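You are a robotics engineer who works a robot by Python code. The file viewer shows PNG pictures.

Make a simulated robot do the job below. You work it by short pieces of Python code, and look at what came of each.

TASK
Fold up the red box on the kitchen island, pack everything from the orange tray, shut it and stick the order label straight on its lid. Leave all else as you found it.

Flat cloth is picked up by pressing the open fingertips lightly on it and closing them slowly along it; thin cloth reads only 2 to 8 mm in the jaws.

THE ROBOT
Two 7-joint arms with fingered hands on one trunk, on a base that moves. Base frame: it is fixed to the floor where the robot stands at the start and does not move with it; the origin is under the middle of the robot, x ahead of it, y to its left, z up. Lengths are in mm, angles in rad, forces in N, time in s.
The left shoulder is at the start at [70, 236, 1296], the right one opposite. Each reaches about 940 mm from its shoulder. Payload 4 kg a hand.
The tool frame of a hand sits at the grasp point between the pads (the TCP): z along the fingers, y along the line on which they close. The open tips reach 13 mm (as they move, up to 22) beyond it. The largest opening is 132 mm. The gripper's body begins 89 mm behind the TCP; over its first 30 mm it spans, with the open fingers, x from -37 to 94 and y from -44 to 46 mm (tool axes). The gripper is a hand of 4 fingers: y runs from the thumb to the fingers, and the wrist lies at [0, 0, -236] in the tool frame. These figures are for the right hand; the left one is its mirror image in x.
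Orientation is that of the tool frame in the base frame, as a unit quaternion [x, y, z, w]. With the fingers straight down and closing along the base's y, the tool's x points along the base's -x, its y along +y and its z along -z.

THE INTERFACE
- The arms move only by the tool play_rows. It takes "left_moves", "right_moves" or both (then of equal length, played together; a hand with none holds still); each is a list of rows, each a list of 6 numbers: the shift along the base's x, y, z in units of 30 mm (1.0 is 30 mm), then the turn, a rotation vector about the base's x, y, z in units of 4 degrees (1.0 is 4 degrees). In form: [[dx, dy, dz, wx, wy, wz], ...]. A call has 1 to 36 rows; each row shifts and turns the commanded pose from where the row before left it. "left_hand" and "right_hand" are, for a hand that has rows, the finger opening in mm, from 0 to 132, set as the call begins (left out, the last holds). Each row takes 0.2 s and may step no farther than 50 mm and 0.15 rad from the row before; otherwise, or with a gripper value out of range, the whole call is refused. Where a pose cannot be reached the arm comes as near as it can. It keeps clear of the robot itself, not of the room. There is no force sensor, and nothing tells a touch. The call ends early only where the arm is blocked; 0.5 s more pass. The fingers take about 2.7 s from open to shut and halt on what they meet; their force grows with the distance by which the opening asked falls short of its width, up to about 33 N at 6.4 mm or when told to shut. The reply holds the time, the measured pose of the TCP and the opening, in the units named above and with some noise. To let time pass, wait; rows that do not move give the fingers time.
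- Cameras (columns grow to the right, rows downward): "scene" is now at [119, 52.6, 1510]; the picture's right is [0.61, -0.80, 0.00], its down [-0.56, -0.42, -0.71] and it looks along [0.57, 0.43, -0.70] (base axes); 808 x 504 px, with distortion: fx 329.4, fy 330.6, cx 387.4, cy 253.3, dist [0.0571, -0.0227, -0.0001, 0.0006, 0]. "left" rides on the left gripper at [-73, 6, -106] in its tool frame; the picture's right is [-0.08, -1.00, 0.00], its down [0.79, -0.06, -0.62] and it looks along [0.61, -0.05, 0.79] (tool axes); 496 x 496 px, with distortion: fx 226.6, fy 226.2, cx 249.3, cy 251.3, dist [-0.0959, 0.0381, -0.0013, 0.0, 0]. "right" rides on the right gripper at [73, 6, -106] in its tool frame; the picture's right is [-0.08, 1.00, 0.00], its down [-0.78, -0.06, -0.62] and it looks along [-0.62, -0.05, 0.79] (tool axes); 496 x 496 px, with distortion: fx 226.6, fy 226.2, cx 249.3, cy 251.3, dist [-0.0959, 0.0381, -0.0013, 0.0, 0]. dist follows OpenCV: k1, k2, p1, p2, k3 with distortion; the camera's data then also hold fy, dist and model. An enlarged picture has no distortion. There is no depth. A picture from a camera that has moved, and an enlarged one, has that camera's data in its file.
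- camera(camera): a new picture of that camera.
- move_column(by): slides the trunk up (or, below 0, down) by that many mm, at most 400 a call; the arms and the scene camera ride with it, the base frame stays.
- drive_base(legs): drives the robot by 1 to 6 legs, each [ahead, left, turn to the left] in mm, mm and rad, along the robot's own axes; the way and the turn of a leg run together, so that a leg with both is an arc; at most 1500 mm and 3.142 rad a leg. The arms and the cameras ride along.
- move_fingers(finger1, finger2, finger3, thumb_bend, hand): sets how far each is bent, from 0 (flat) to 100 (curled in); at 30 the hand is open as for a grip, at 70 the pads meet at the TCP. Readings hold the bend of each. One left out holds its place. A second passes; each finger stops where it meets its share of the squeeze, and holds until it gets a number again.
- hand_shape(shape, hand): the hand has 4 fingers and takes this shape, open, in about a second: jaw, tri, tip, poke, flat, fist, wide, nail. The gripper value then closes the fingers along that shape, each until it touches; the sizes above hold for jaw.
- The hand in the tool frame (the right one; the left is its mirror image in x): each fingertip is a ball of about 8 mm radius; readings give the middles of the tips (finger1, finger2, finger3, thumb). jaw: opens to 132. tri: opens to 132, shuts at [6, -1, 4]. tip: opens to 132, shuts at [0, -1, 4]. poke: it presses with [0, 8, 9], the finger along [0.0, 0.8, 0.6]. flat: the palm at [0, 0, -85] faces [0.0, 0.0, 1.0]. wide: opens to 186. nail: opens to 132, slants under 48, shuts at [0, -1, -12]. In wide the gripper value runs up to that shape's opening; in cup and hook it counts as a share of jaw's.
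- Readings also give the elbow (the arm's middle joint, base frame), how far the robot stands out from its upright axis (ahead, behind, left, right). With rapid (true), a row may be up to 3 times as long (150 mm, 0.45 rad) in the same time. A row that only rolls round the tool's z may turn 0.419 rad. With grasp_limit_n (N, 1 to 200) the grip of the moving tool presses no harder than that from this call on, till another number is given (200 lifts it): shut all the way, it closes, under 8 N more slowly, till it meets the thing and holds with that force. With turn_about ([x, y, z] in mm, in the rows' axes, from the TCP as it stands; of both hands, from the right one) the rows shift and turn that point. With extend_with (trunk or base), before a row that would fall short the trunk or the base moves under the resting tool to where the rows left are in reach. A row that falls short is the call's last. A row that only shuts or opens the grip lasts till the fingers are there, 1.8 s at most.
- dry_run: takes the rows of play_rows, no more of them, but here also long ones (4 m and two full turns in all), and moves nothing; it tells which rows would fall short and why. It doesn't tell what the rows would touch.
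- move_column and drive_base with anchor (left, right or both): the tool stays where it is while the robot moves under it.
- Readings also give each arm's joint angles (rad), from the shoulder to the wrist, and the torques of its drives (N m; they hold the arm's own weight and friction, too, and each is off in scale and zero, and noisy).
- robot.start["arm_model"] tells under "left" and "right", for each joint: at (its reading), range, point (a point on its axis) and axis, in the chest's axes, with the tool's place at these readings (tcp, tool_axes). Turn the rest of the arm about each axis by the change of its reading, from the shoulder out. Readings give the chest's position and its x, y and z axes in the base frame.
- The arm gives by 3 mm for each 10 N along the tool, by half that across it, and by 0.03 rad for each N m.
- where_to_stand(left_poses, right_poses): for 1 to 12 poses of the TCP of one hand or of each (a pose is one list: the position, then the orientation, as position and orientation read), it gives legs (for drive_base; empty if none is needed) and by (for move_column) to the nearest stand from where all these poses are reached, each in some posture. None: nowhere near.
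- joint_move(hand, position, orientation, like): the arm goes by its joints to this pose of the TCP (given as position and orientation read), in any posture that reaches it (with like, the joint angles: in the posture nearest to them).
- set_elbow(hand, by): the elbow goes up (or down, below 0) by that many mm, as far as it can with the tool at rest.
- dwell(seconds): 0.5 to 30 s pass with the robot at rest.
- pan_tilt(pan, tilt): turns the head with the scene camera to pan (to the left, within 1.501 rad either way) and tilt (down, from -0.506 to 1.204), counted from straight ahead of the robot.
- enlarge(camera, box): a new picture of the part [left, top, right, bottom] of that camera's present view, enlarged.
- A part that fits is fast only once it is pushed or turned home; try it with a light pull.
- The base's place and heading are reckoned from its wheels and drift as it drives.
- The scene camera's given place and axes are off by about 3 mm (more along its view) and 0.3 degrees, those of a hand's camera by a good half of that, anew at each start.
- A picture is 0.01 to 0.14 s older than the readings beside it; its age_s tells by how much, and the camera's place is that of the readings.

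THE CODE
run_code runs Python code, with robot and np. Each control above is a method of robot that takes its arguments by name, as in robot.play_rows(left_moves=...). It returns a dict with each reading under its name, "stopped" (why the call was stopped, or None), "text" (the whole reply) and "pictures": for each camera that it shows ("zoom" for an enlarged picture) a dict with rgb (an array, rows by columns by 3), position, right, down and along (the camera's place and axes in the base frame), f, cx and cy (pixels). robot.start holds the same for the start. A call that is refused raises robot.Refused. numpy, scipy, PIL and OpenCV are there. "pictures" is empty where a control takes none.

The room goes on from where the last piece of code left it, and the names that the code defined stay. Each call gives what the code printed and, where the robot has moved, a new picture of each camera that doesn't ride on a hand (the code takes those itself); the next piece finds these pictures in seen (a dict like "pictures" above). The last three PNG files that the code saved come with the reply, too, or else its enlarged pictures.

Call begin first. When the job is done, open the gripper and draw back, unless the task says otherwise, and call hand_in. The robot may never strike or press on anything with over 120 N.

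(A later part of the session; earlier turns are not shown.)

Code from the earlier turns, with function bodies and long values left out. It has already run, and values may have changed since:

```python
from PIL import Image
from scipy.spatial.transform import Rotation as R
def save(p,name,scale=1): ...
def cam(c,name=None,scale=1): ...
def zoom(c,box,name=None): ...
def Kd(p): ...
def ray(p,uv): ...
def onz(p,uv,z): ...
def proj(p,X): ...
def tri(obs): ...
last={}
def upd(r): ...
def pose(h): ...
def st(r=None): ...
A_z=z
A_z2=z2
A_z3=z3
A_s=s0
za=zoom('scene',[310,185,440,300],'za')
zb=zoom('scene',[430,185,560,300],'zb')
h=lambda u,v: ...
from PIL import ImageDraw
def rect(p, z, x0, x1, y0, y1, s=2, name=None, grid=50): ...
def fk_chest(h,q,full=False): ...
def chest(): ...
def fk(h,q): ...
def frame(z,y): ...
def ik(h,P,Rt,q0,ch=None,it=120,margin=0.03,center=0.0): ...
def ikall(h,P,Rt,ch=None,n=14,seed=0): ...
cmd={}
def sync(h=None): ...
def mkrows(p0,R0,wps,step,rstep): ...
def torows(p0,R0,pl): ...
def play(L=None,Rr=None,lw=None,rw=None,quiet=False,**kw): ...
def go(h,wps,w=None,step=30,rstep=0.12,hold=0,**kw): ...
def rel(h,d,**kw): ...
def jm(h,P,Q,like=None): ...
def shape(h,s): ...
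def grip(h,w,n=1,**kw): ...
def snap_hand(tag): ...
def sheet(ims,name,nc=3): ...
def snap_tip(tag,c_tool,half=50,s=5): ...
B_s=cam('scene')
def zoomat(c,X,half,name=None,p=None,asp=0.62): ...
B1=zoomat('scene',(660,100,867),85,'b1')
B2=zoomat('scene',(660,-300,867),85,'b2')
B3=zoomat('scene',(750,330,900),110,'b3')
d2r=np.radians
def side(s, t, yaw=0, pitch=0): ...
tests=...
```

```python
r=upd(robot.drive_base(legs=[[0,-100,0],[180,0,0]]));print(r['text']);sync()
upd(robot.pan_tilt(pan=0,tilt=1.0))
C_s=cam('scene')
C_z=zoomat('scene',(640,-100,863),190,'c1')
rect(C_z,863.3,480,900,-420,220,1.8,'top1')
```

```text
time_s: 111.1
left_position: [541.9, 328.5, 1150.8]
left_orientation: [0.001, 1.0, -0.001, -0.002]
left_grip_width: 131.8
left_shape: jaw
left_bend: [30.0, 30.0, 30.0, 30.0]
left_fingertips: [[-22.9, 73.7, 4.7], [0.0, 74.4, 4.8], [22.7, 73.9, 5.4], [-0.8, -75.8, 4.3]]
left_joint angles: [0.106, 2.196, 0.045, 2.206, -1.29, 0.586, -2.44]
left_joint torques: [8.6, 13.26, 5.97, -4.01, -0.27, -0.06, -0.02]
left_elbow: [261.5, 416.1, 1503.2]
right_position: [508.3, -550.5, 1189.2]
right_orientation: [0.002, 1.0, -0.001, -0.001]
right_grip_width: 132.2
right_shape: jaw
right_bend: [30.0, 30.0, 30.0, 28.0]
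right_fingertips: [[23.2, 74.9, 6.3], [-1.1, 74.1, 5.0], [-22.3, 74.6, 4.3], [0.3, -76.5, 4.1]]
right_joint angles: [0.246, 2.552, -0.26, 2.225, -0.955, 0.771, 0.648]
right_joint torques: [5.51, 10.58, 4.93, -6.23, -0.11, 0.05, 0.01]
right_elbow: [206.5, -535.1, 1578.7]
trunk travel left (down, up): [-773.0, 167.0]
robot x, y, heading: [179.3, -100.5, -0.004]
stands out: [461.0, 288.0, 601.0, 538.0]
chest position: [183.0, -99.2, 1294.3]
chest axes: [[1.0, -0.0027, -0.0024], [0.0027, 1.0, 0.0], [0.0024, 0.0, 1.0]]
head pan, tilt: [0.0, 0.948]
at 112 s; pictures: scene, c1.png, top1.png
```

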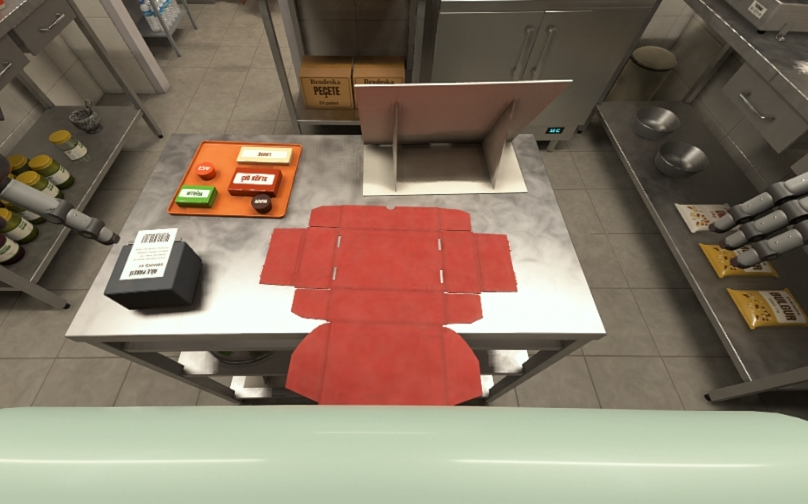

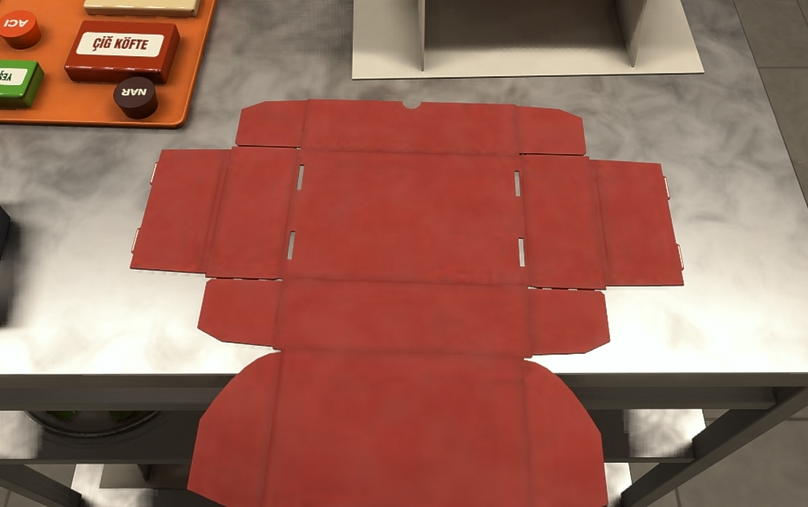

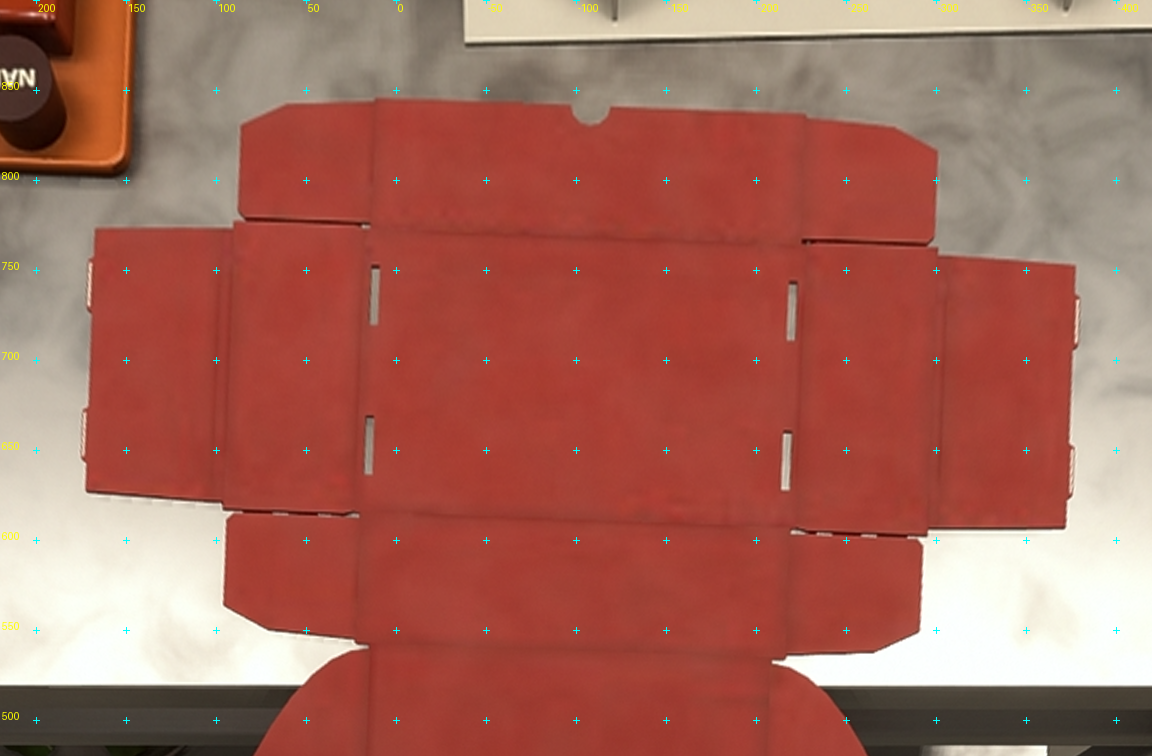

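```python
ZT=860.3
BX=dict(x=689.9,y=-102.6,yaw=-2.13,z=863.3,F=0,B=0,lid=0,tuck=0,dL=0,dR=0,eFL=0,eFR=0,eBL=0,eBR=0,L=0,L1=0,L2=0,R=0,R1=0,R2=0)
def Tm(Rm=None,t=(0,0,0)):
    T=np.eye(4);T[:3,3]=t
    if Rm is not None:T[:3,:3]=Rm
    return T
def rot(ax,a): return Tm(R.from_euler(ax,a,degrees=True).as_matrix())
def hinge(o,az,a): # child frame: x outward from crease, y along the crease, z inner normal; hinge at mid thickness
    return Tm(t=(o[0],o[1],0))@rot('z',az)@Tm(t=(0,0,-1.5))@rot('y',-a)@Tm(t=(0,0,1.5))
def boxT(b): return Tm(t=(b['x'],b['y'],b['z']))@rot('z',b['yaw'])@rot('y',b.get('pitch',0))@rot('x',b.get('roll',0))
def panels(b):
    T0=boxT(b);P={}
    P['base']=(T0,[(79,121),(79,-121),(-79,-121),(-79,121)])
    for k,az in(('F',0),('B',180)):
        T=T0@hinge((79 if k=='F' else -79,0),az,b[k]);P[k]=(T,[(0,119.7),(72.8,119.7),(72.8,-119.7),(0,-119.7)])
        for s in(1,-1):
            nm='e'+k+('L' if (s==1)==(k=='F') else 'R')
            P[nm]=(T@hinge((0,s*119.7),s*90,b[nm]),[(0,-s*2),(73.8,-s*3),(73.8,-s*55),(49,-s*67.5),(0,-s*70.5)])
    T=P['B'][0]@hinge((73.2,0),0,b['lid']);P['lid']=(T,[(0,111.5),(154,111.5),(154,-111.5),(0,-111.5)])
    P['tuck']=(T@hinge((154,0),0,b['tuck']),[(0,106.5),(50,106.5),(62,101),(68,88),(68,-88),(62,-101),(50,-106.5),(0,-106.5)])
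    for s,nm in((1,'dR'),(-1,'dL')):
        P[nm]=(T@hinge((0,s*111.5),s*90,b[nm]),[(0,-s*3),(20,-s*11),(42,-s*32),(62.5,-s*66),(62.5,-s*124),(0,-s*146)])
    for s,k in((1,'L'),(-1,'R')):
        T=T0@hinge((0,s*121),s*90,b[k]);P[k]=(T,[(0,79.8),(74.6,79.8),(74.6,-79.8),(0,-79.8)])
        T=T@hinge((74.6,0),0,b[k+'1']);P[k+'1']=(T,[(0,76),(7,76),(7,-76),(0,-76)])
        T=T@hinge((7,0),0,b[k+'2']);P[k+'2']=(T,[(0,76),(70,72.8),(70,-72.8),(0,-76)])
    return P
def pp(nm,x,y,z=0,b=None): return (panels(b or BX)[nm][0]@np.array([x,y,z,1.]))[:3]
def bp(u,v,h=0,b=None): return pp('base',u,v,h,b)
def overlay(p,name,b=None,tips=True,only=None,gamma=1,scale=1):
    im=Image.fromarray((255*(p['rgb']/255.)**gamma).astype('u1'))
    if scale!=1: im=im.resize((int(im.width*scale),int(im.height*scale)),Image.LANCZOS)
    d=ImageDraw.Draw(im)
    for nm,(T,poly) in panels(b or BX).items():
        if only and nm not in only: continue
        for i in range(len(poly)):
            a=np.array([*poly[i],0,1.]);c=np.array([*poly[(i+1)%len(poly)],0,1.])
            X=np.array([(T@(a+(c-a)*t))[:3] for t in np.linspace(0,1,16)])
            C=(X-p['position'])@np.array([p['right'],p['down'],p['along']]).T
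            ok=(C[:,2]>20)&(np.hypot(C[:,0],C[:,1])<1.7*C[:,2])
            for (u,v),o in zip((proj(p,X)+.5)*scale-.5,ok):
                if o:d.rectangle([u-.5,v-.5,u+.5,v+.5],fill=(0,255,255))
    if name: im.save(name+'.png')
    return im
def tipw(h,i=1):
    P,Q=pose(h);return P+Q.apply(last[h+'_fingertips'][i])
def fing(h,f=None,t=None,f1=None,f2=None,f3=None,wait=0):
    a=dict(hand=h)
    if f is not None:f1=f if f1 is None else f1;f2=f if f2 is None else f2;f3=f if f3 is None else f3
    for k,v in(('finger1',f1),('finger2',f2),('finger3',f3),('thumb_bend',t)):
        if v is not None:a[k]=float(v)
    upd(robot.move_fingers(**a))
    if wait:upd(robot.dwell(seconds=wait))
    print(h,'bend',last[h+'_bend'],last[h+'_fingertips'])
TIP=np.array([0,25,5.])
def at(Pt,Q,tip=None): return (np.array(Pt,float)-Q.apply(TIP if tip is None else tip),Q)
def flip(Q): return Q*R.from_euler('z',180,degrees=True)
def jbest(h,P,Q,like=None,**k):
    if like is None:
        o=ikall(h,P,Q);assert o,'no ik';like=o[0][1];print('ik margin',round(o[0][0],2),like.round(2))
    jm(h,P,Q,like)
overlay(C_z,'ov')
for h_ in('left','right'):
    fing(h_,t=100,wait=1.5);fing(h_,f=60,wait=1)
QR=side(-1,22,yaw=-2.1);QL=flip(side(1,25,yaw=-2.1))
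jbest('right',*at(bp(0,-310,110),QR),like=[1.09,1.09,-1.33,1.61,-1.15,0.24,-2.66])
jbest('left',*at(bp(0,-150,110),QL),like=[1.4,0.17,-1.81,1.47,-0.78,0.01,1.27])
pR=cam('right','r1',2)
```

```text
left bend [30.0, 30.0, 30.0, 100.0] [[-22.9, 73.7, 4.7], [0.0, 74.4, 4.8], [22.7, 73.9, 5.4], [0.2, 25.9, -40.6]]
left bend [60.0, 60.0, 60.0, 100.0] [[-22.9, 24.7, 5.8], [0.4, 25.6, 6.1], [23.6, 24.8, 5.6], [0.4, 26.3, -36.8]]
right bend [30.0, 30.0, 30.0, 100.0] [[23.2, 74.9, 6.3], [-1.1, 74.1, 5.0], [-22.3, 74.6, 4.3], [-0.1, 25.3, -39.4]]
right bend [60.0, 60.0, 60.0, 100.0] [[23.3, 24.2, 4.4], [-0.1, 23.9, 4.5], [-23.0, 24.1, 4.5], [0.0, 26.9, -36.5]]
t=127.1 stopped=None
 left p=[539.4, 328.6, 1151.0] y=[ 0.  1. -0.] z=[-0. -0. -1.] w=32.1 fingers
 right p=[679.0, -391.1, 985.2] y=[-0.03 -0.93 -0.38] z=[ 0.01  0.38 -0.93] w=31.8 fingers
  err [-0.2 -0.  -2.1] q [ 1.7   1.15 -1.77  1.83 -1.22  0.31 -2.39] elbow [420.0, -638.4, 1305.5]
t=132.1 stopped=None
 left p=[685.0, -227.0, 966.5] y=[-0.03 -0.91  0.42] z=[-0.02 -0.42 -0.91] w=32.8 fingers
 right p=[679.9, -391.2, 986.4] y=[-0.03 -0.93 -0.38] z=[ 0.01  0.37 -0.93] w=31.7 fingers
  err [-0.2  0.7 -0.8] q [ 1.59  0.2  -1.71  1.58 -1.    0.1   1.38] elbow [598.8, 170.6, 1296.4]
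at 132 s; pictures: scene, ov.png, r1.png
```

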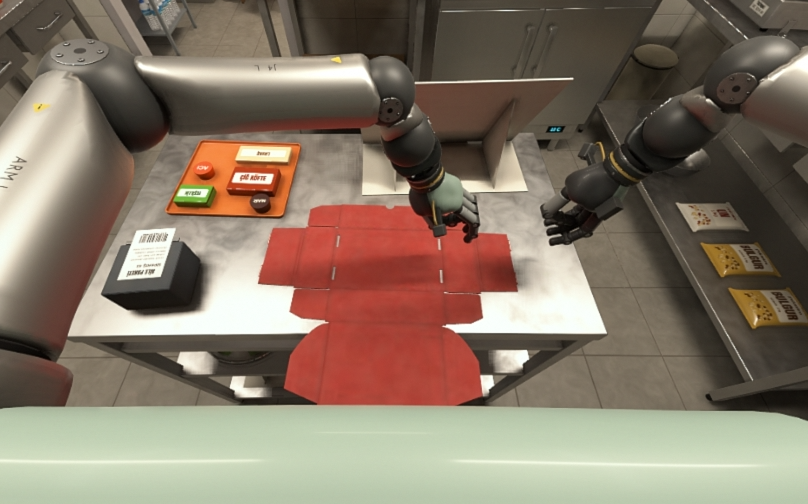

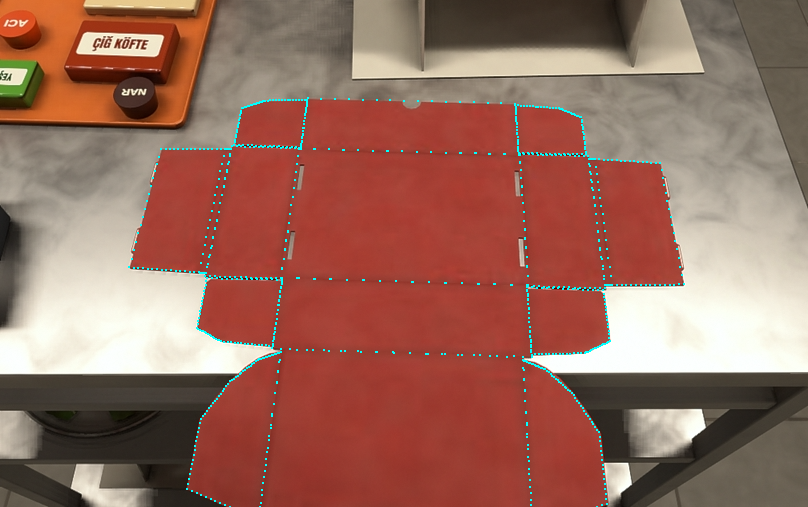

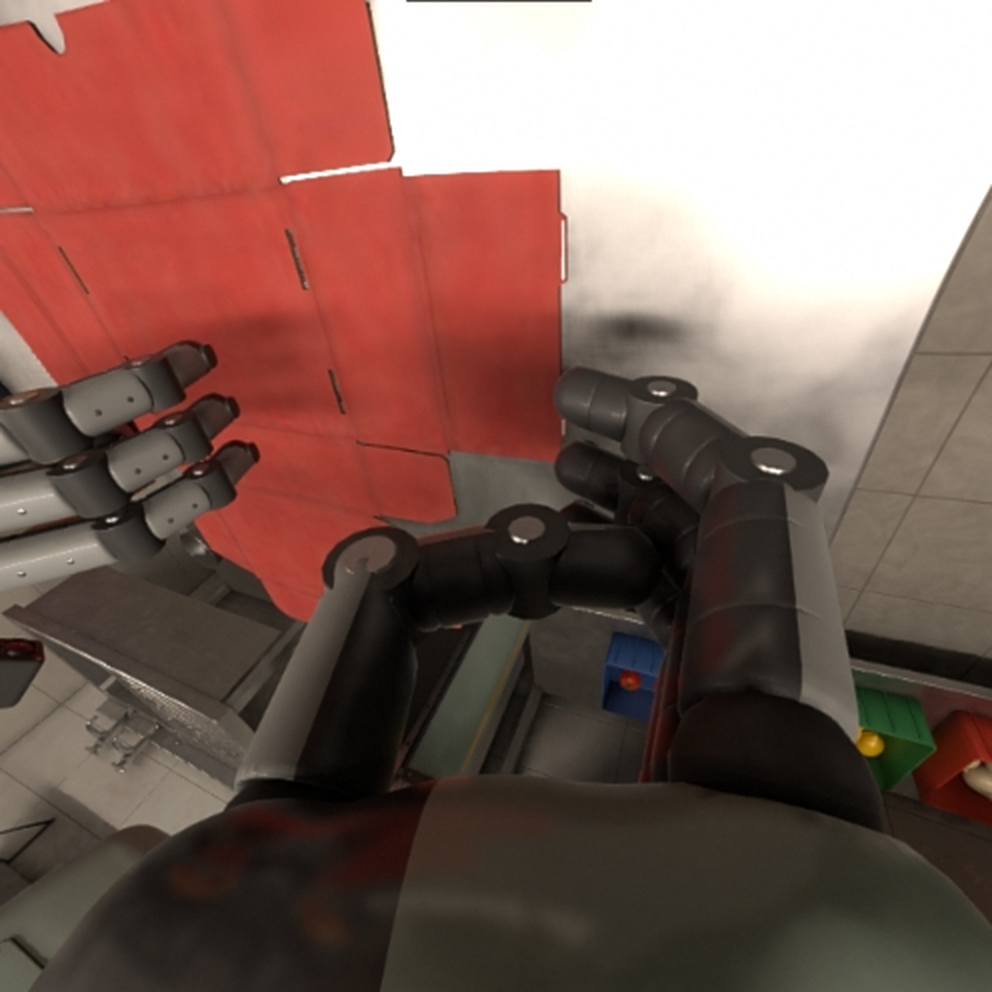

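```python
def jac(h):
    c,C=chest();p,T,pts,axs=fk_chest(h,last[h+'_joint angles'],True)
    return np.vstack([C@np.cross(axs,p-pts).T/1000,C@axs.T])
def force(h,t0):
    dt=np.array(last[h+'_joint torques'])-t0
    return np.linalg.lstsq(jac(h)[:3].T,-dt,rcond=None)[0]
def probe(h,d,n,i=1,stop=None):
    t0=None
    for k in range(n):
        ok=rel(h,d,quiet=True)
        if t0 is None:t0=np.array(last[h+'_joint torques'])
        e=pose(h)[0]-cmd[h][0]
        print(k,'cmdtip',(cmd[h][0]+cmd[h][1].apply(TIP)).round(1),'tip',tipw(h,i).round(1),'err',e.round(1),'f',last[h+'_fingertips'][i],'F',force(h,t0).round(1))
        if not ok:break
go('left',at(bp(0,-172,18),QL),step=20);probe('left',(0,0,-2),7)
go('right',at(bp(0,-295,15),QR),step=20);probe('right',(0,0,-1.5),8)
zoomat('scene',bp(0,-240),80,'z1');pR=cam('right','r1',2);pL=cam('left','l1',2)
```

```text
t=134.2 stopped=None
 left p=[684.3, -250.2, 874.9] y=[-0.04 -0.91  0.42] z=[-0.02 -0.42 -0.91] w=32.6 fingers
 right p=[679.8, -391.6, 986.2] y=[-0.03 -0.93 -0.38] z=[ 0.01  0.38 -0.93] w=31.7 fingers
   left err [-0.1 -0.5 -0.4] [-0.1 -0.  -0.1] q [ 1.43  0.1  -1.81  1.43 -0.88  0.02  1.27]
0 cmdtip [ 683.5 -274.5  879.3] tip [ 683.9 -275.4  879. ] err [0.1 0.1 0.4] f [0.4, 25.6, 6.1] F [0. 0. 0.]
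1 cmdtip [ 683.5 -274.5  877.3] tip [ 682.9 -275.8  876.8] err [-0.9 -0.3  0.2] f [0.4, 25.6, 6.1] F [ 0.3 -0.4 -0.5]
2 cmdtip [ 683.5 -274.5  875.3] tip [ 683.8 -276.3  873.6] err [-0.  -0.8 -1. ] f [0.4, 25.6, 6.1] F [ 1.2 -2.1 -2.2]
3 cmdtip [ 683.5 -274.5  873.3] tip [ 684.1 -276.4  872.7] err [ 0.3 -0.9  0.1] f [0.4, 25.6, 6.1] F [ 0.6 -2.  -1.7]
4 cmdtip [ 683.5 -274.5  871.3] tip [ 683.8 -274.4  871.7] err [ 0.2 -0.1  0. ] f [0.2, 25.0, 4.7] F [-0.7 -0.1  2. ]
5 cmdtip [ 683.5 -274.5  869.3] tip [ 684.  -272.6  870.8] err [0.3 0.4 2.1] f [0.2, 23.4, 5.1] F [ 1.2 -0.7  2.9]
6 cmdtip [ 683.5 -274.5  867.3] tip [ 684.  -274.7  871.3] err [0.5 0.3 3.5] f [0.1, 25.6, 5.1] F [-0.4  0.7  9.1]
t=140.5 stopped=None
 left p=[685.1, -250.4, 865.0] y=[-0.04 -0.9   0.43] z=[-0.01 -0.43 -0.9 ] w=32.4 fingers
 right p=[679.8, -375.4, 892.6] y=[-0.03 -0.93 -0.38] z=[ 0.01  0.38 -0.93] w=31.9 fingers
   right err [0.1 0.7 0.3] [0.1 0.1 0. ] q [ 1.48  1.08 -1.8   1.76 -1.03  0.2  -2.43]
0 cmdtip [ 678.9 -397.4  876.8] tip [ 680.2 -395.5  878.3] err [1.  1.7 1.2] f [0.3, 24.7, 4.7] F [0. 0. 0.]
1 cmdtip [ 678.9 -397.4  875.3] tip [ 678.8 -395.4  876.4] err [0.1 1.5 0.4] f [-0.2, 24.3, 4.5] F [-0.1 -0.2 -0.5]
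2 cmdtip [ 678.9 -397.4  873.8] tip [ 677.8 -395.5  875. ] err [-0.9  1.4  0.5] f [-0.2, 24.3, 4.5] F [-0.2  0.1 -0.8]
3 cmdtip [ 678.9 -397.4  872.3] tip [ 680.7 -395.9  873.9] err [2.  1.  0.9] f [-0.2, 24.3, 4.5] F [ 0.   0.2 -0.6]
4 cmdtip [ 678.9 -397.4  870.8] tip [ 678.7 -396.5  872.4] err [-0.   0.4  0.9] f [-0.2, 24.3, 4.5] F [-0.4  0.   0.5]
5 cmdtip [ 678.9 -397.4  869.3] tip [ 679.  -395.5  868.6] err [-0.3  2.  -1.1] f [0.4, 25.0, 4.6] F [ 1.2  1.  -2.3]
6 cmdtip [ 678.9 -397.4  867.8] tip [ 679.3 -394.4  868.6] err [0.5 1.4 1.2] f [-0.2, 23.7, 5.9] F [ 0.8 -0.1 -2.2]
7 cmdtip [ 678.9 -397.4  866.3] tip [ 678.6 -395.6  867.9] err [-0.2  0.2  2. ] f [-0.2, 23.7, 5.9] F [1.2 0.3 1.6]
at 145 s; pictures: scene, z1.png, r1.png, l1.png
```

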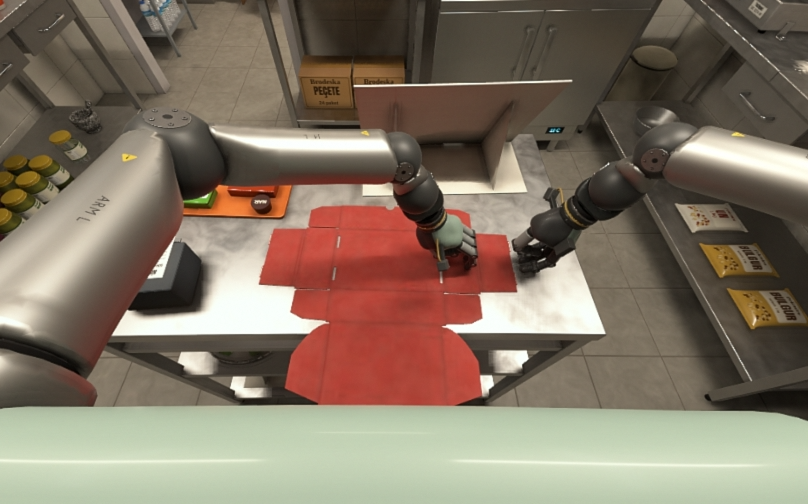

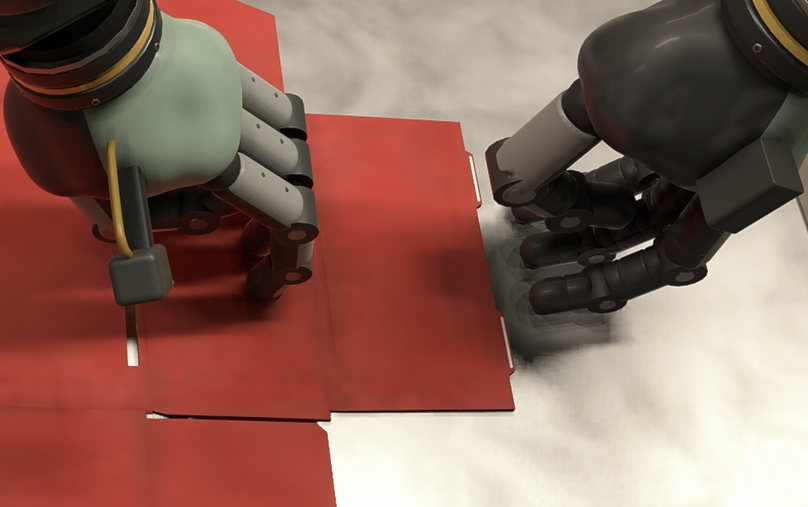

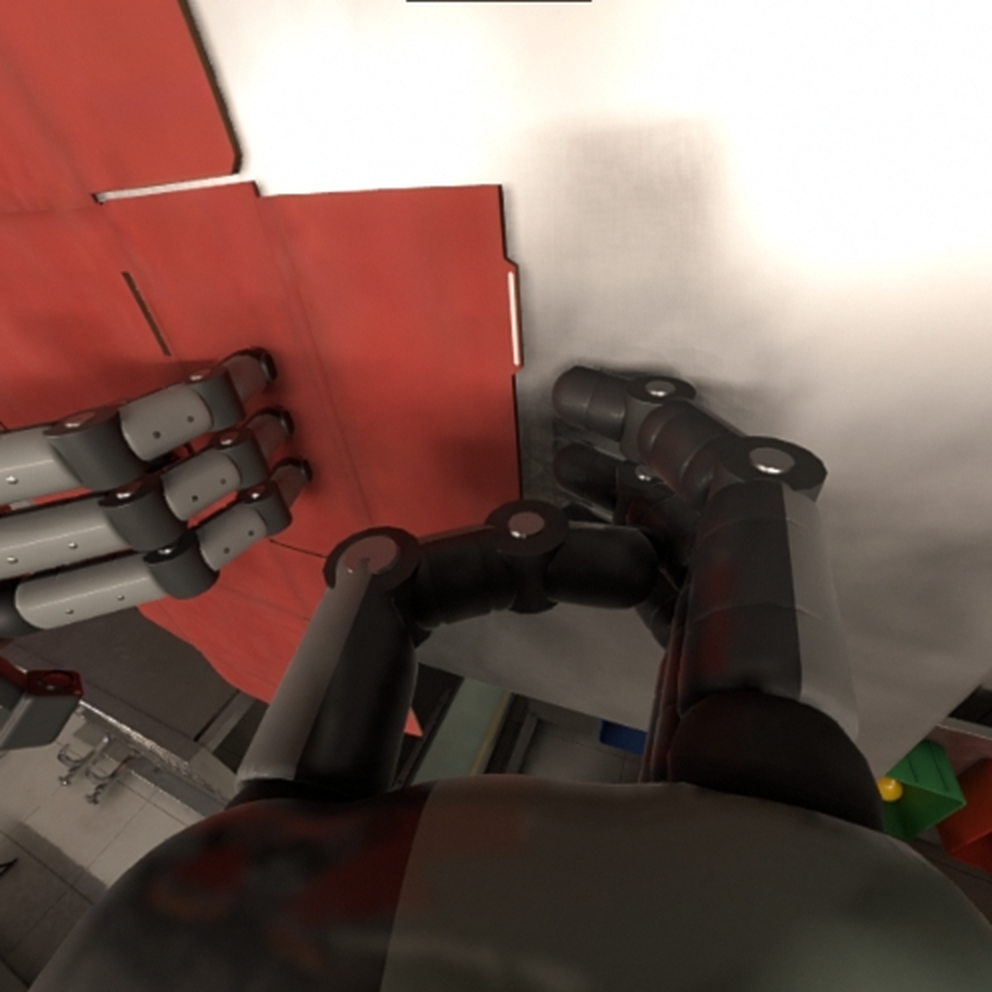

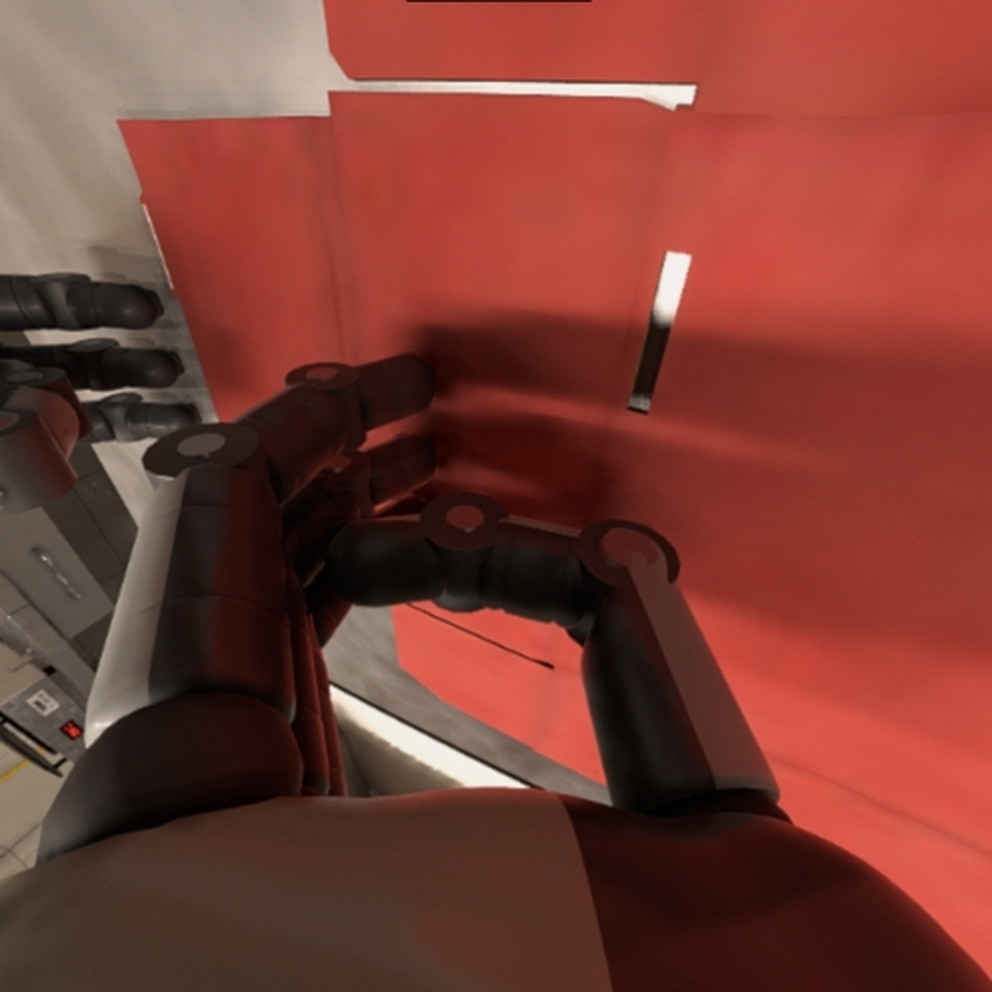

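```python
V=R.from_euler('z',BX['yaw'],degrees=True).apply([0,1,0])
go('right',at(bp(0,-284,3.0),QR),step=6,quiet=True)
probe('right',V*2,6)
zoomat('scene',bp(0,-270),68,'z1');zoomat('left',bp(0,-270),60,'l1');zoomat('right',bp(20,-270),60,'r1')
```

```text
0 cmdtip [ 679.4 -384.4  866.3] tip [ 680.7 -388.   869. ] err [ 0.9 -2.   3.3] f [0.4, 26.7, 5.0] F [0. 0. 0.]
1 cmdtip [ 679.5 -382.4  866.3] tip [ 680.2 -385.1  868.1] err [ 0.3 -1.1  2.4] f [0.4, 26.7, 5.0] F [ 1.1  0.7 -1.4]
2 cmdtip [ 679.6 -380.4  866.3] tip [ 681.3 -382.8  869.4] err [ 1.4 -0.8  3.7] f [0.4, 26.7, 5.0] F [ 1.5  1.4 -1.9]
3 cmdtip [ 679.6 -378.4  866.3] tip [ 680.9 -382.9  868.5] err [ 0.9 -2.9  2.8] f [0.4, 26.7, 5.0] F [-0.1  0.1 -0.4]
4 cmdtip [ 679.7 -376.4  866.3] tip [ 679.4 -380.2  870.7] err [-0.3 -5.   3.7] f [0.0, 23.6, 5.0] F [ 0.5 -2.5 -2.9]
5 cmdtip [ 679.8 -374.4  866.3] tip [ 679.9 -381.   870.2] err [ 0.1 -7.   3.7] f [0.1, 24.5, 5.2] F [-0.5 -6.3 -2.9]
at 150 s; pictures: scene, z1.png, l1.png, r1.png
```

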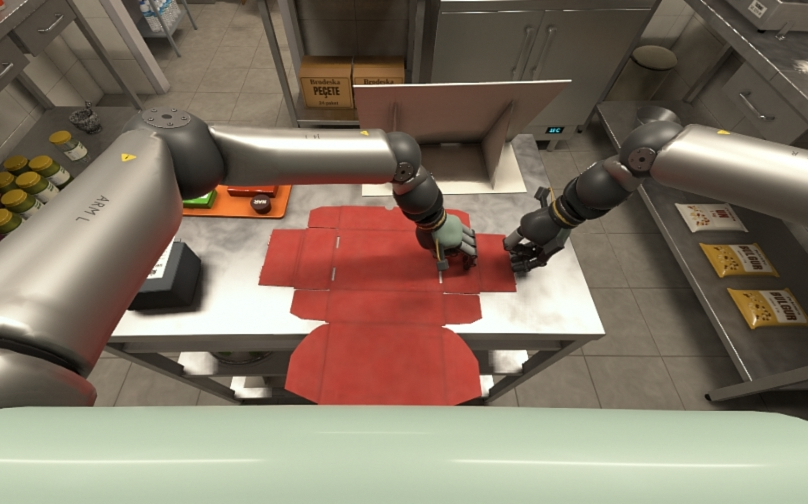

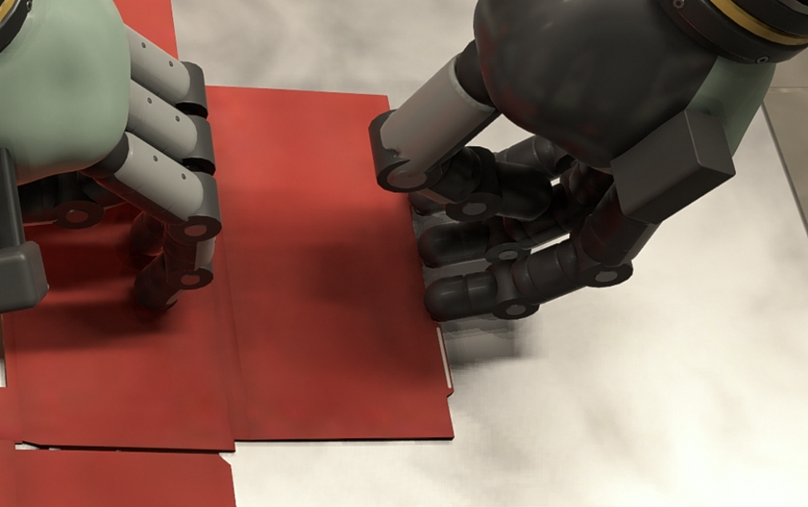

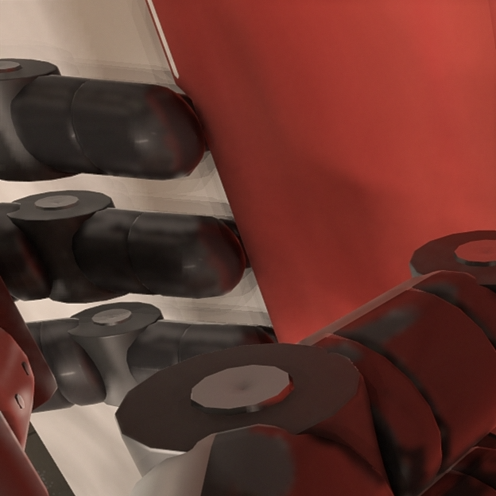

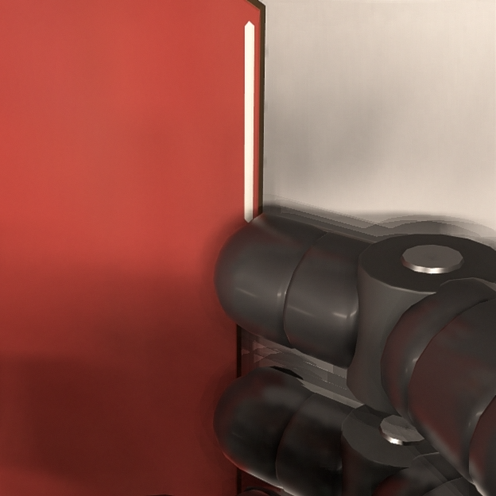

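```python
probe('right',(0,0.3,3),6)
z=zoomat('scene',bp(0,-270),68);overlay(z,'z1');zoomat('left',bp(0,-270),60,'l1');zoomat('right',bp(20,-270),60,'r1')
```

```text
0 cmdtip [ 679.8 -374.1  869.3] tip [ 681.6 -377.   869. ] err [ 1.7 -3.4 -0.4] f [0.1, 24.5, 5.2] F [0. 0. 0.]
1 cmdtip [ 679.8 -373.8  872.3] tip [ 680.6 -375.6  874.7] err [ 0.5 -2.4  1.5] f [0.4, 24.1, 4.5] F [-0.4 -0.2 -1.2]
2 cmdtip [ 679.8 -373.5  875.3] tip [ 679.9 -374.9  874.9] err [ 0.1 -1.3 -0.3] f [0.0, 25.2, 5.0] F [-1.1  5.6 -2.4]
3 cmdtip [ 679.8 -373.2  878.3] tip [ 680.6 -374.3  880. ] err [ 0.8 -1.   1.8] f [0.0, 25.2, 5.0] F [-1.6  6.  -2.1]
4 cmdtip [ 679.8 -372.9  881.3] tip [ 680.1 -373.5  882.5] err [ 0.3 -0.4  1.3] f [0.0, 25.2, 5.0] F [-2.1  6.6 -1.7]
5 cmdtip [ 679.8 -372.6  884.3] tip [ 678.9 -373.1  883.8] err [-0.9 -0.4 -0.4] f [0.0, 25.2, 5.0] F [-0.5  7.5 -3.7]
at 154 s; pictures: scene, z1.png, l1.png, r1.png
```

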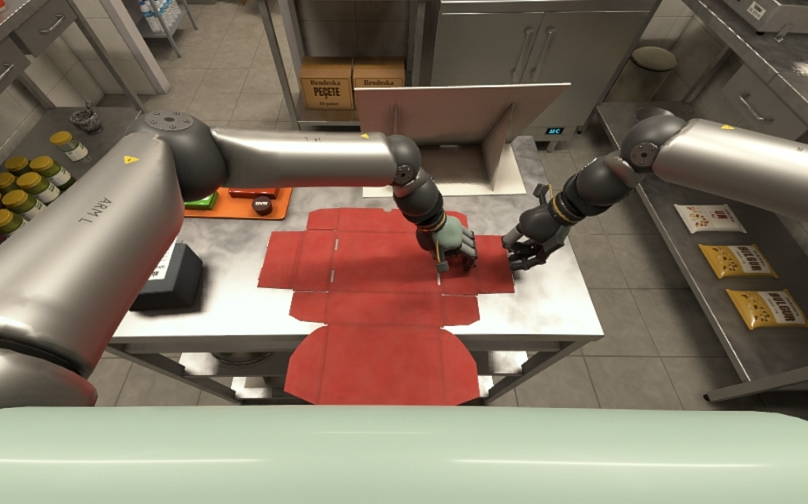

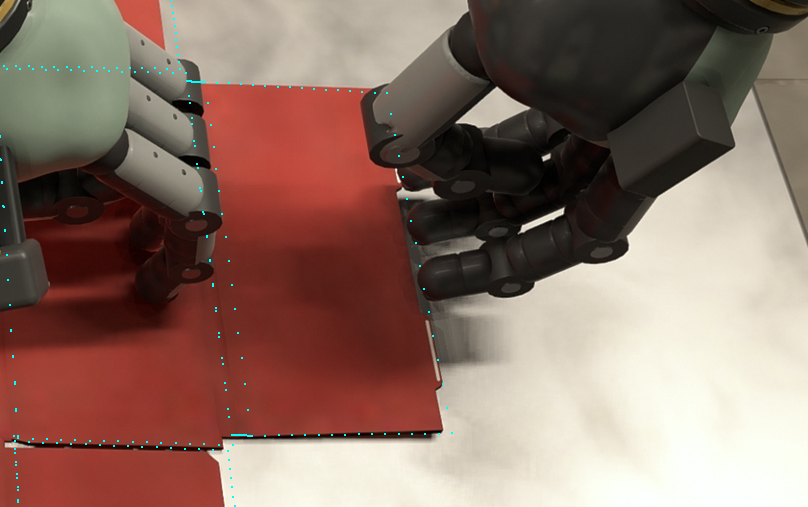

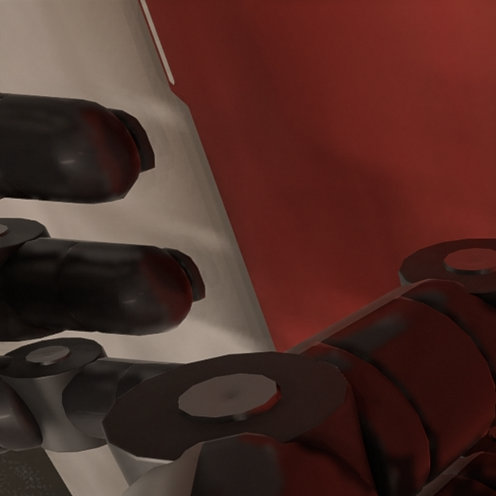

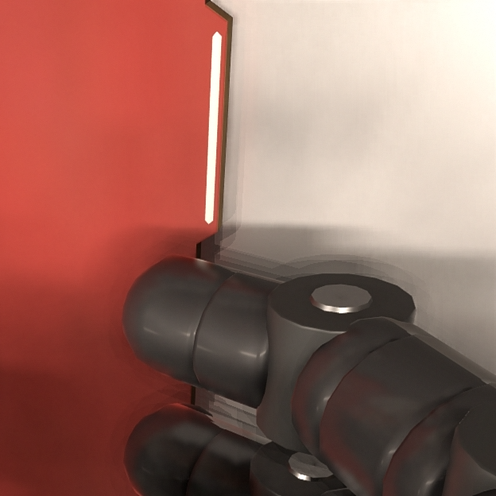

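```python
BX['y']+=3.0
probe('left',(0,0,-1.5),2)
QR=side(-1,28,yaw=-2.1)
go('right',[at(bp(0,-290,14),QR),at(bp(0,-286,3.5),QR)],step=8,quiet=True)
probe('right',V*2.5,6)
zoomat('left',bp(0,-270),60,'l0')
probe('right',V*1.0+[0,0,2.5],4)
z=zoomat('scene',bp(0,-270),68);overlay(z,'z1');zoomat('left',bp(0,-270),60,'l1')
```

```text
0 cmdtip [ 683.5 -274.5  865.8] tip [ 683.9 -274.7  870.9] err [ 0.6 -1.1  6.5] f [-0.2, 23.5, 6.3] F [0. 0. 0.]
1 cmdtip [ 683.5 -274.5  864.3] tip [ 684.8 -275.1  871.6] err [ 1.7 -0.8  6.9] f [-0.3, 24.9, 5.0] F [-1.5  1.5  0.7]
0 cmdtip [ 679.4 -382.9  866.8] tip [ 681.1 -380.7  869.2] err [1.6 0.3 1.5] f [0.0, 22.9, 5.2] F [0. 0. 0.]
1 cmdtip [ 679.5 -380.4  866.8] tip [ 680.3 -379.3  868.5] err [1.  0.9 1.4] f [-0.2, 24.7, 4.9] F [ 0.5 -1.6  0.8]
2 cmdtip [ 679.5 -377.9  866.8] tip [ 681.  -377.   868.8] err [ 1.3 -0.5  2.2] f [0.0, 23.8, 5.9] F [ 0.4 -1.9  1.8]
3 cmdtip [ 679.6 -375.4  866.8] tip [ 680.2 -375.9  868.2] err [ 0.3 -1.5  1.9] f [0.2, 24.3, 6.1] F [-0.1 -4.4  3.2]
4 cmdtip [ 679.7 -372.9  866.8] tip [ 680.4 -376.   869.2] err [ 0.8 -3.2  1.6] f [-0.1, 24.5, 4.6] F [-0.3 -4.8  1.6]
5 cmdtip [ 679.8 -370.4  866.8] tip [ 679.7 -374.7  868.9] err [ 0.7 -4.1  2.7] f [-0.8, 25.4, 5.8] F [-0.3 -9.5  3.7]
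0 cmdtip [ 679.9 -369.4  869.3] tip [ 680.1 -375.1  867. ] err [ 1.2 -5.5 -1.7] f [-0.8, 25.4, 5.8] F [0. 0. 0.]
1 cmdtip [ 679.9 -368.4  871.8] tip [ 679.2 -373.1  871.5] err [ 0.3 -4.5  0.3] f [-0.8, 25.4, 5.8] F [ 0.3 -0.8 -0.6]
2 cmdtip [ 679.9 -367.4  874.3] tip [ 680.8 -372.9  872.2] err [ 1.1 -5.  -1. ] f [-0.1, 25.9, 6.1] F [ 0.4 -0.9 -0.1]
3 cmdtip [ 680.  -366.4  876.8] tip [ 680.1 -372.2  875.6] err [ 0.4 -5.3 -0.1] f [-0.1, 25.9, 6.1] F [ 0.9 -1.4 -0.9]
at 163 s; pictures: scene, l0.png, z1.png, l1.png
```

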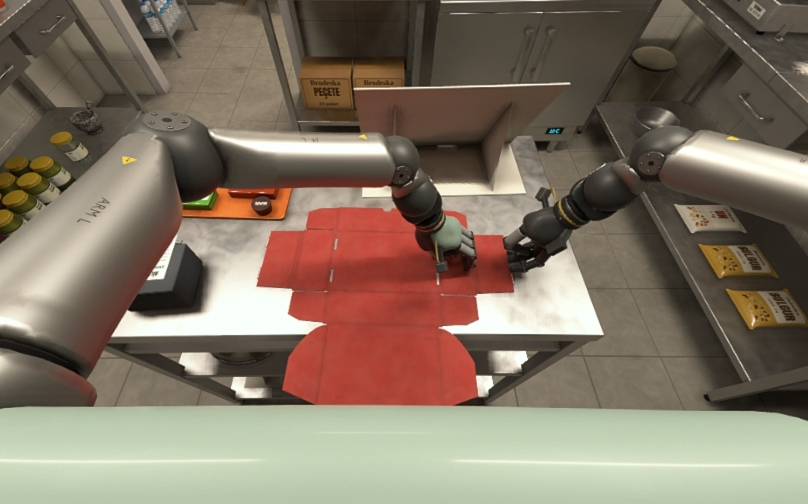

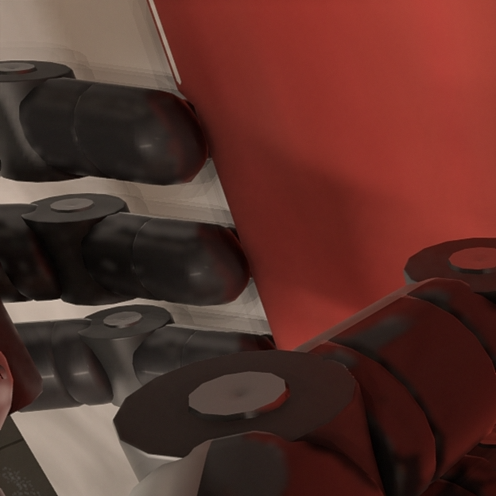

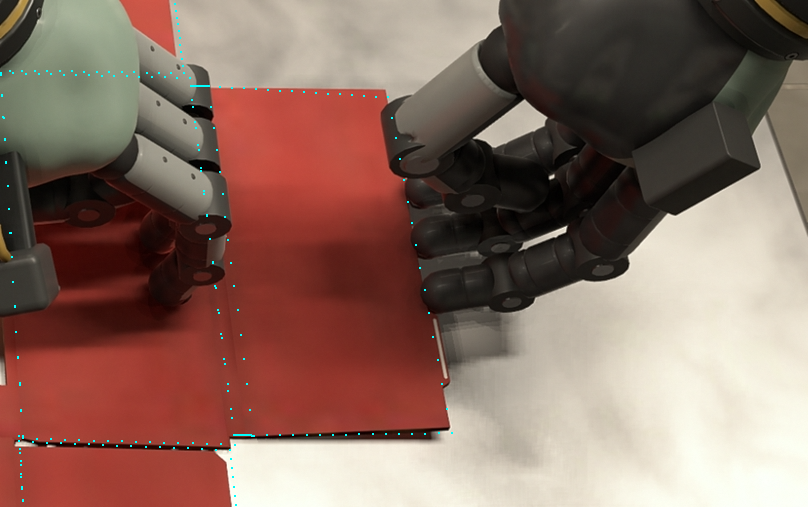

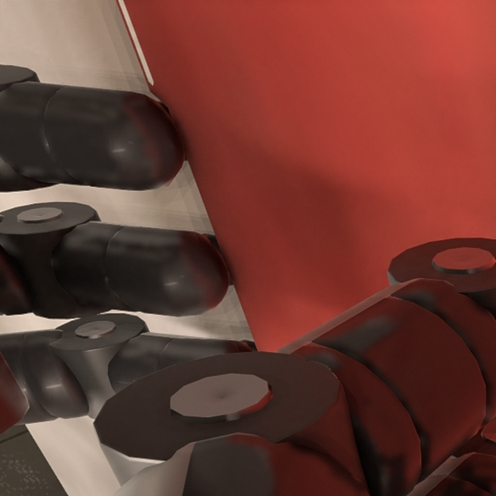

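```python
def arcR(a,r,tilt,v0=-198,h0=-1.5,s=-1,u=0):
    return at(bp(u,v0+s*r*np.cos(d2r(a)),h0+r*np.sin(d2r(a))),side(s,tilt,yaw=BX['yaw']))
t0=np.array(last['right_joint torques'])
for a in (20,30,40,50):
    go('right',[arcR(a-4,71,28+(a-4-12)*0.8),arcR(a,71,28+(a-12)*0.8)],step=4,quiet=True)
    print(a,(pose('right')[0]-cmd['right'][0]).round(1),force('right',t0).round(1),tipw('left').round(1))
def look(nm='z1',X=None,half=80,**k):
    z=zoomat('scene',bp(0,-200,30) if X is None else X,half);overlay(z,nm,**k);return z
BX['R1']=25;BX['R2']=21
z=look();pL=cam('left');overlay(pL,'l1',scale=2);pR=cam('right');overlay(pR,'r1',scale=2)
```

```text
20 [-0.1 -8.8  1.7] [-2.1 -4.7  3.3] [ 684.5 -273.6  871. ]
30 [ 1.1 -4.8  0.5] [-0.2  4.4  2.6] [ 686.  -276.2  870.7]
40 [ 0.3 -2.8  0.2] [1.  8.7 0.6] [ 685.5 -274.2  870.9]
50 [-0.8 -1.2  0.6] [ 2.4 11.3 -0.3] [ 685.4 -274.3  871.3]
at 169 s; pictures: scene, z1.png, l1.png, r1.png
```

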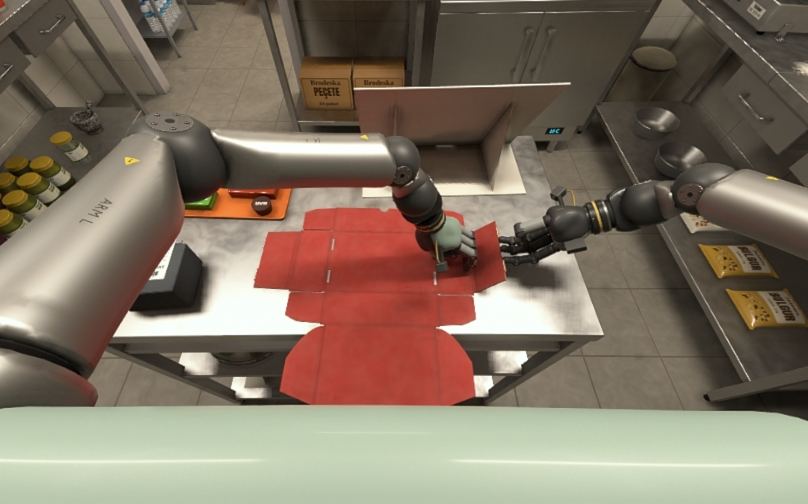

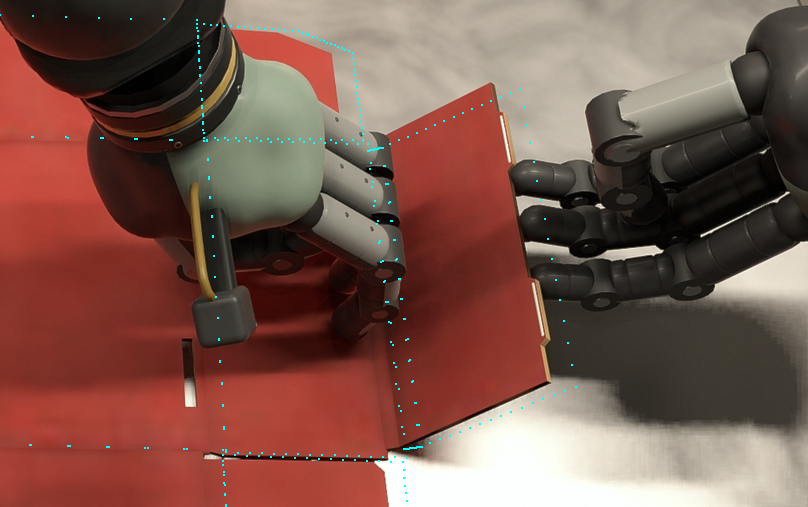

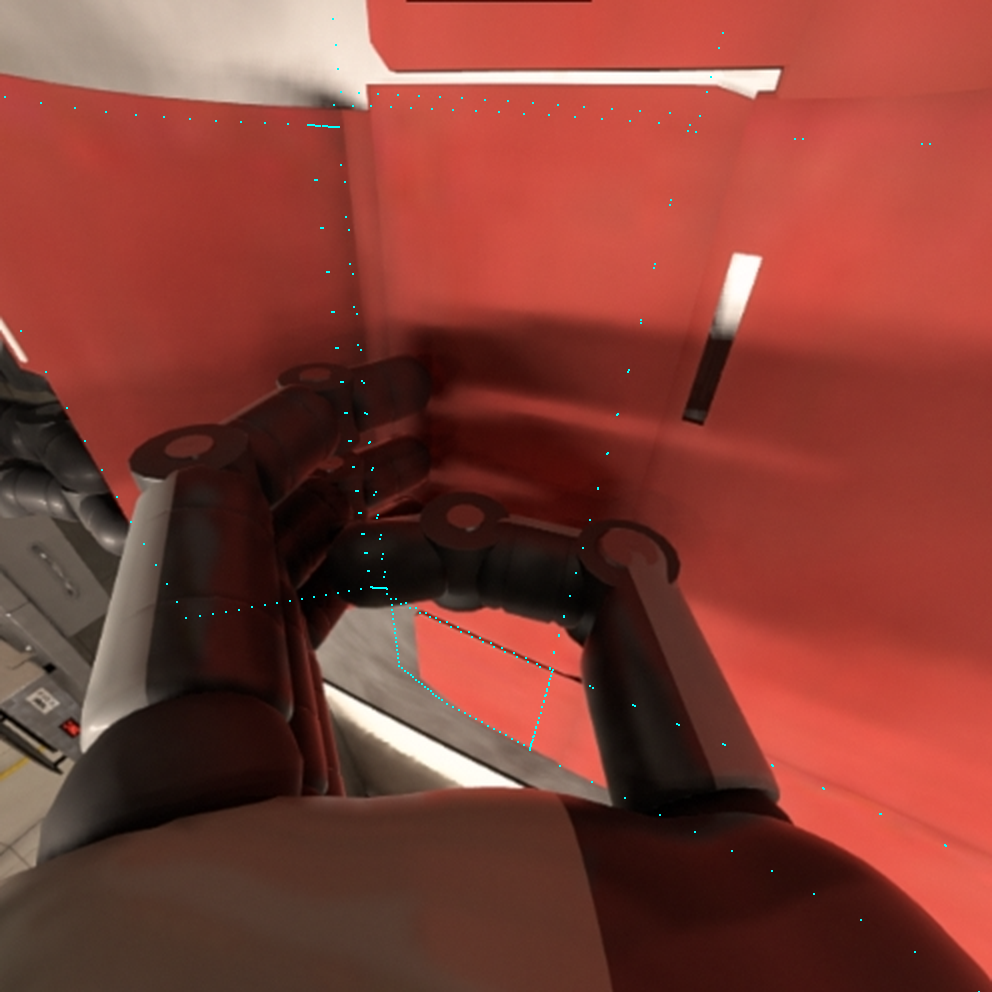

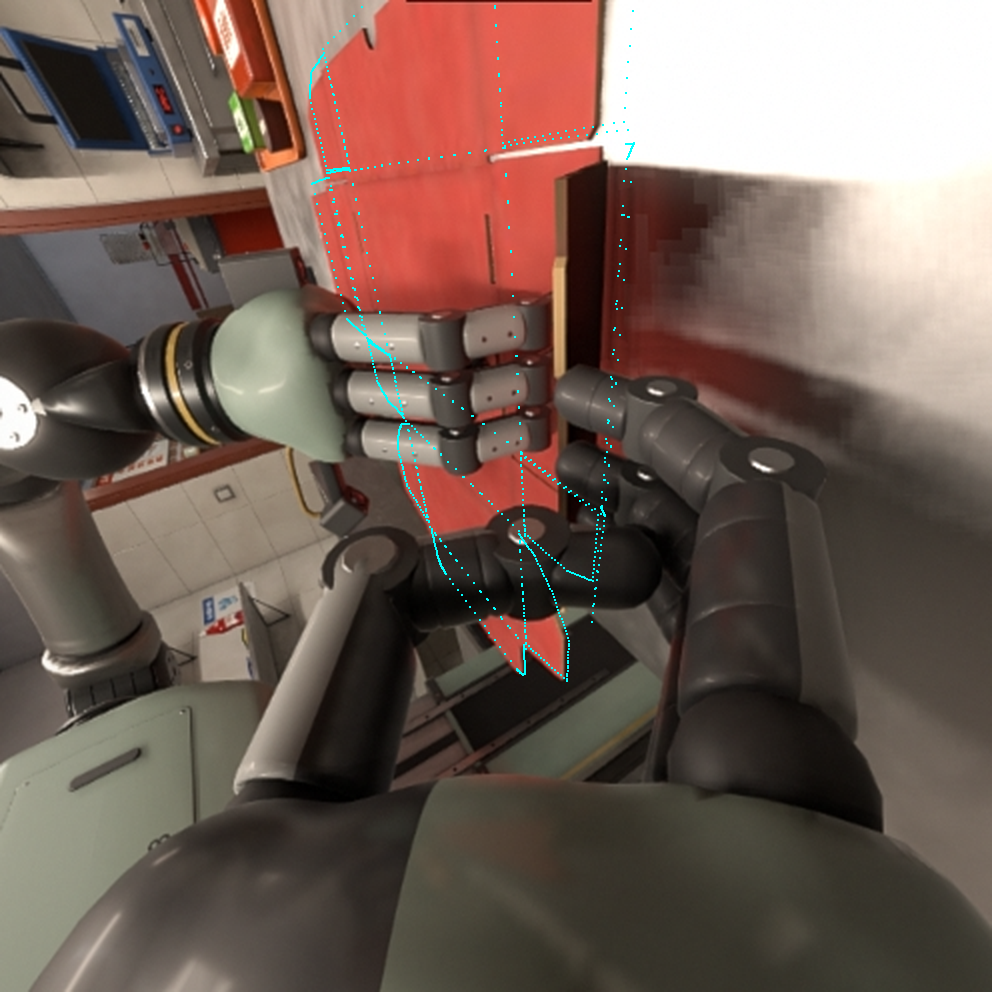

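```python
from scipy.optimize import least_squares
def fit(obs,keys,b=None,ties=None,show=True):
    b=BX if b is None else b
    def setb(x):
        bb=dict(b);bb.update(zip(keys,x))
        for k,v in (ties or {}).items(): bb[k]=bb[v]
        return bb
    def res(x):
        P=panels(setb(x));o=[]
        for p,nm,xy,uv in obs:
            X=(P[nm][0]@np.array([*xy,0,1.] if len(xy)==2 else [*xy,1.]))[:3]
            dist=(X-p['position'])@p['along']
            o+=list((proj(p,X)[0]-uv)*dist/p['f'])
        return np.array(o)
    s=least_squares(res,[b[k] for k in keys],diff_step=None,x_scale=1.0)
    b.update(setb(s.x))
    if show:print({k:round(float(b[k]),1) for k in keys},'res mm',s.fun.round(1))
z_held=z
fit([(z,'R',(74.6,-79.8),(389,462)),(z,'R2',(70,-72.8),(549,382)),(z,'R2',(70,72.8),(490,85)),(z,'eFR',(73.8,55),(332,53)),(z,'base',(-25,-117),(187,339))],['x','y','yaw','R1'],ties={'R2':'R1'})
rel('right',-V*70+[0,0,-5],step=10,quiet=True)
z=look();upd(robot.dwell(seconds=10));z2=look('z2')
```

```text
{'x': 686.9, 'y': -90.5, 'yaw': -1.5, 'R1': 25.1} res mm [-0.5 -1.  -0.5  0.4  0.4 -0.2 -0.5  0.5  1.1  0.4]
at 181 s; pictures: scene, z1.png, z2.png
```

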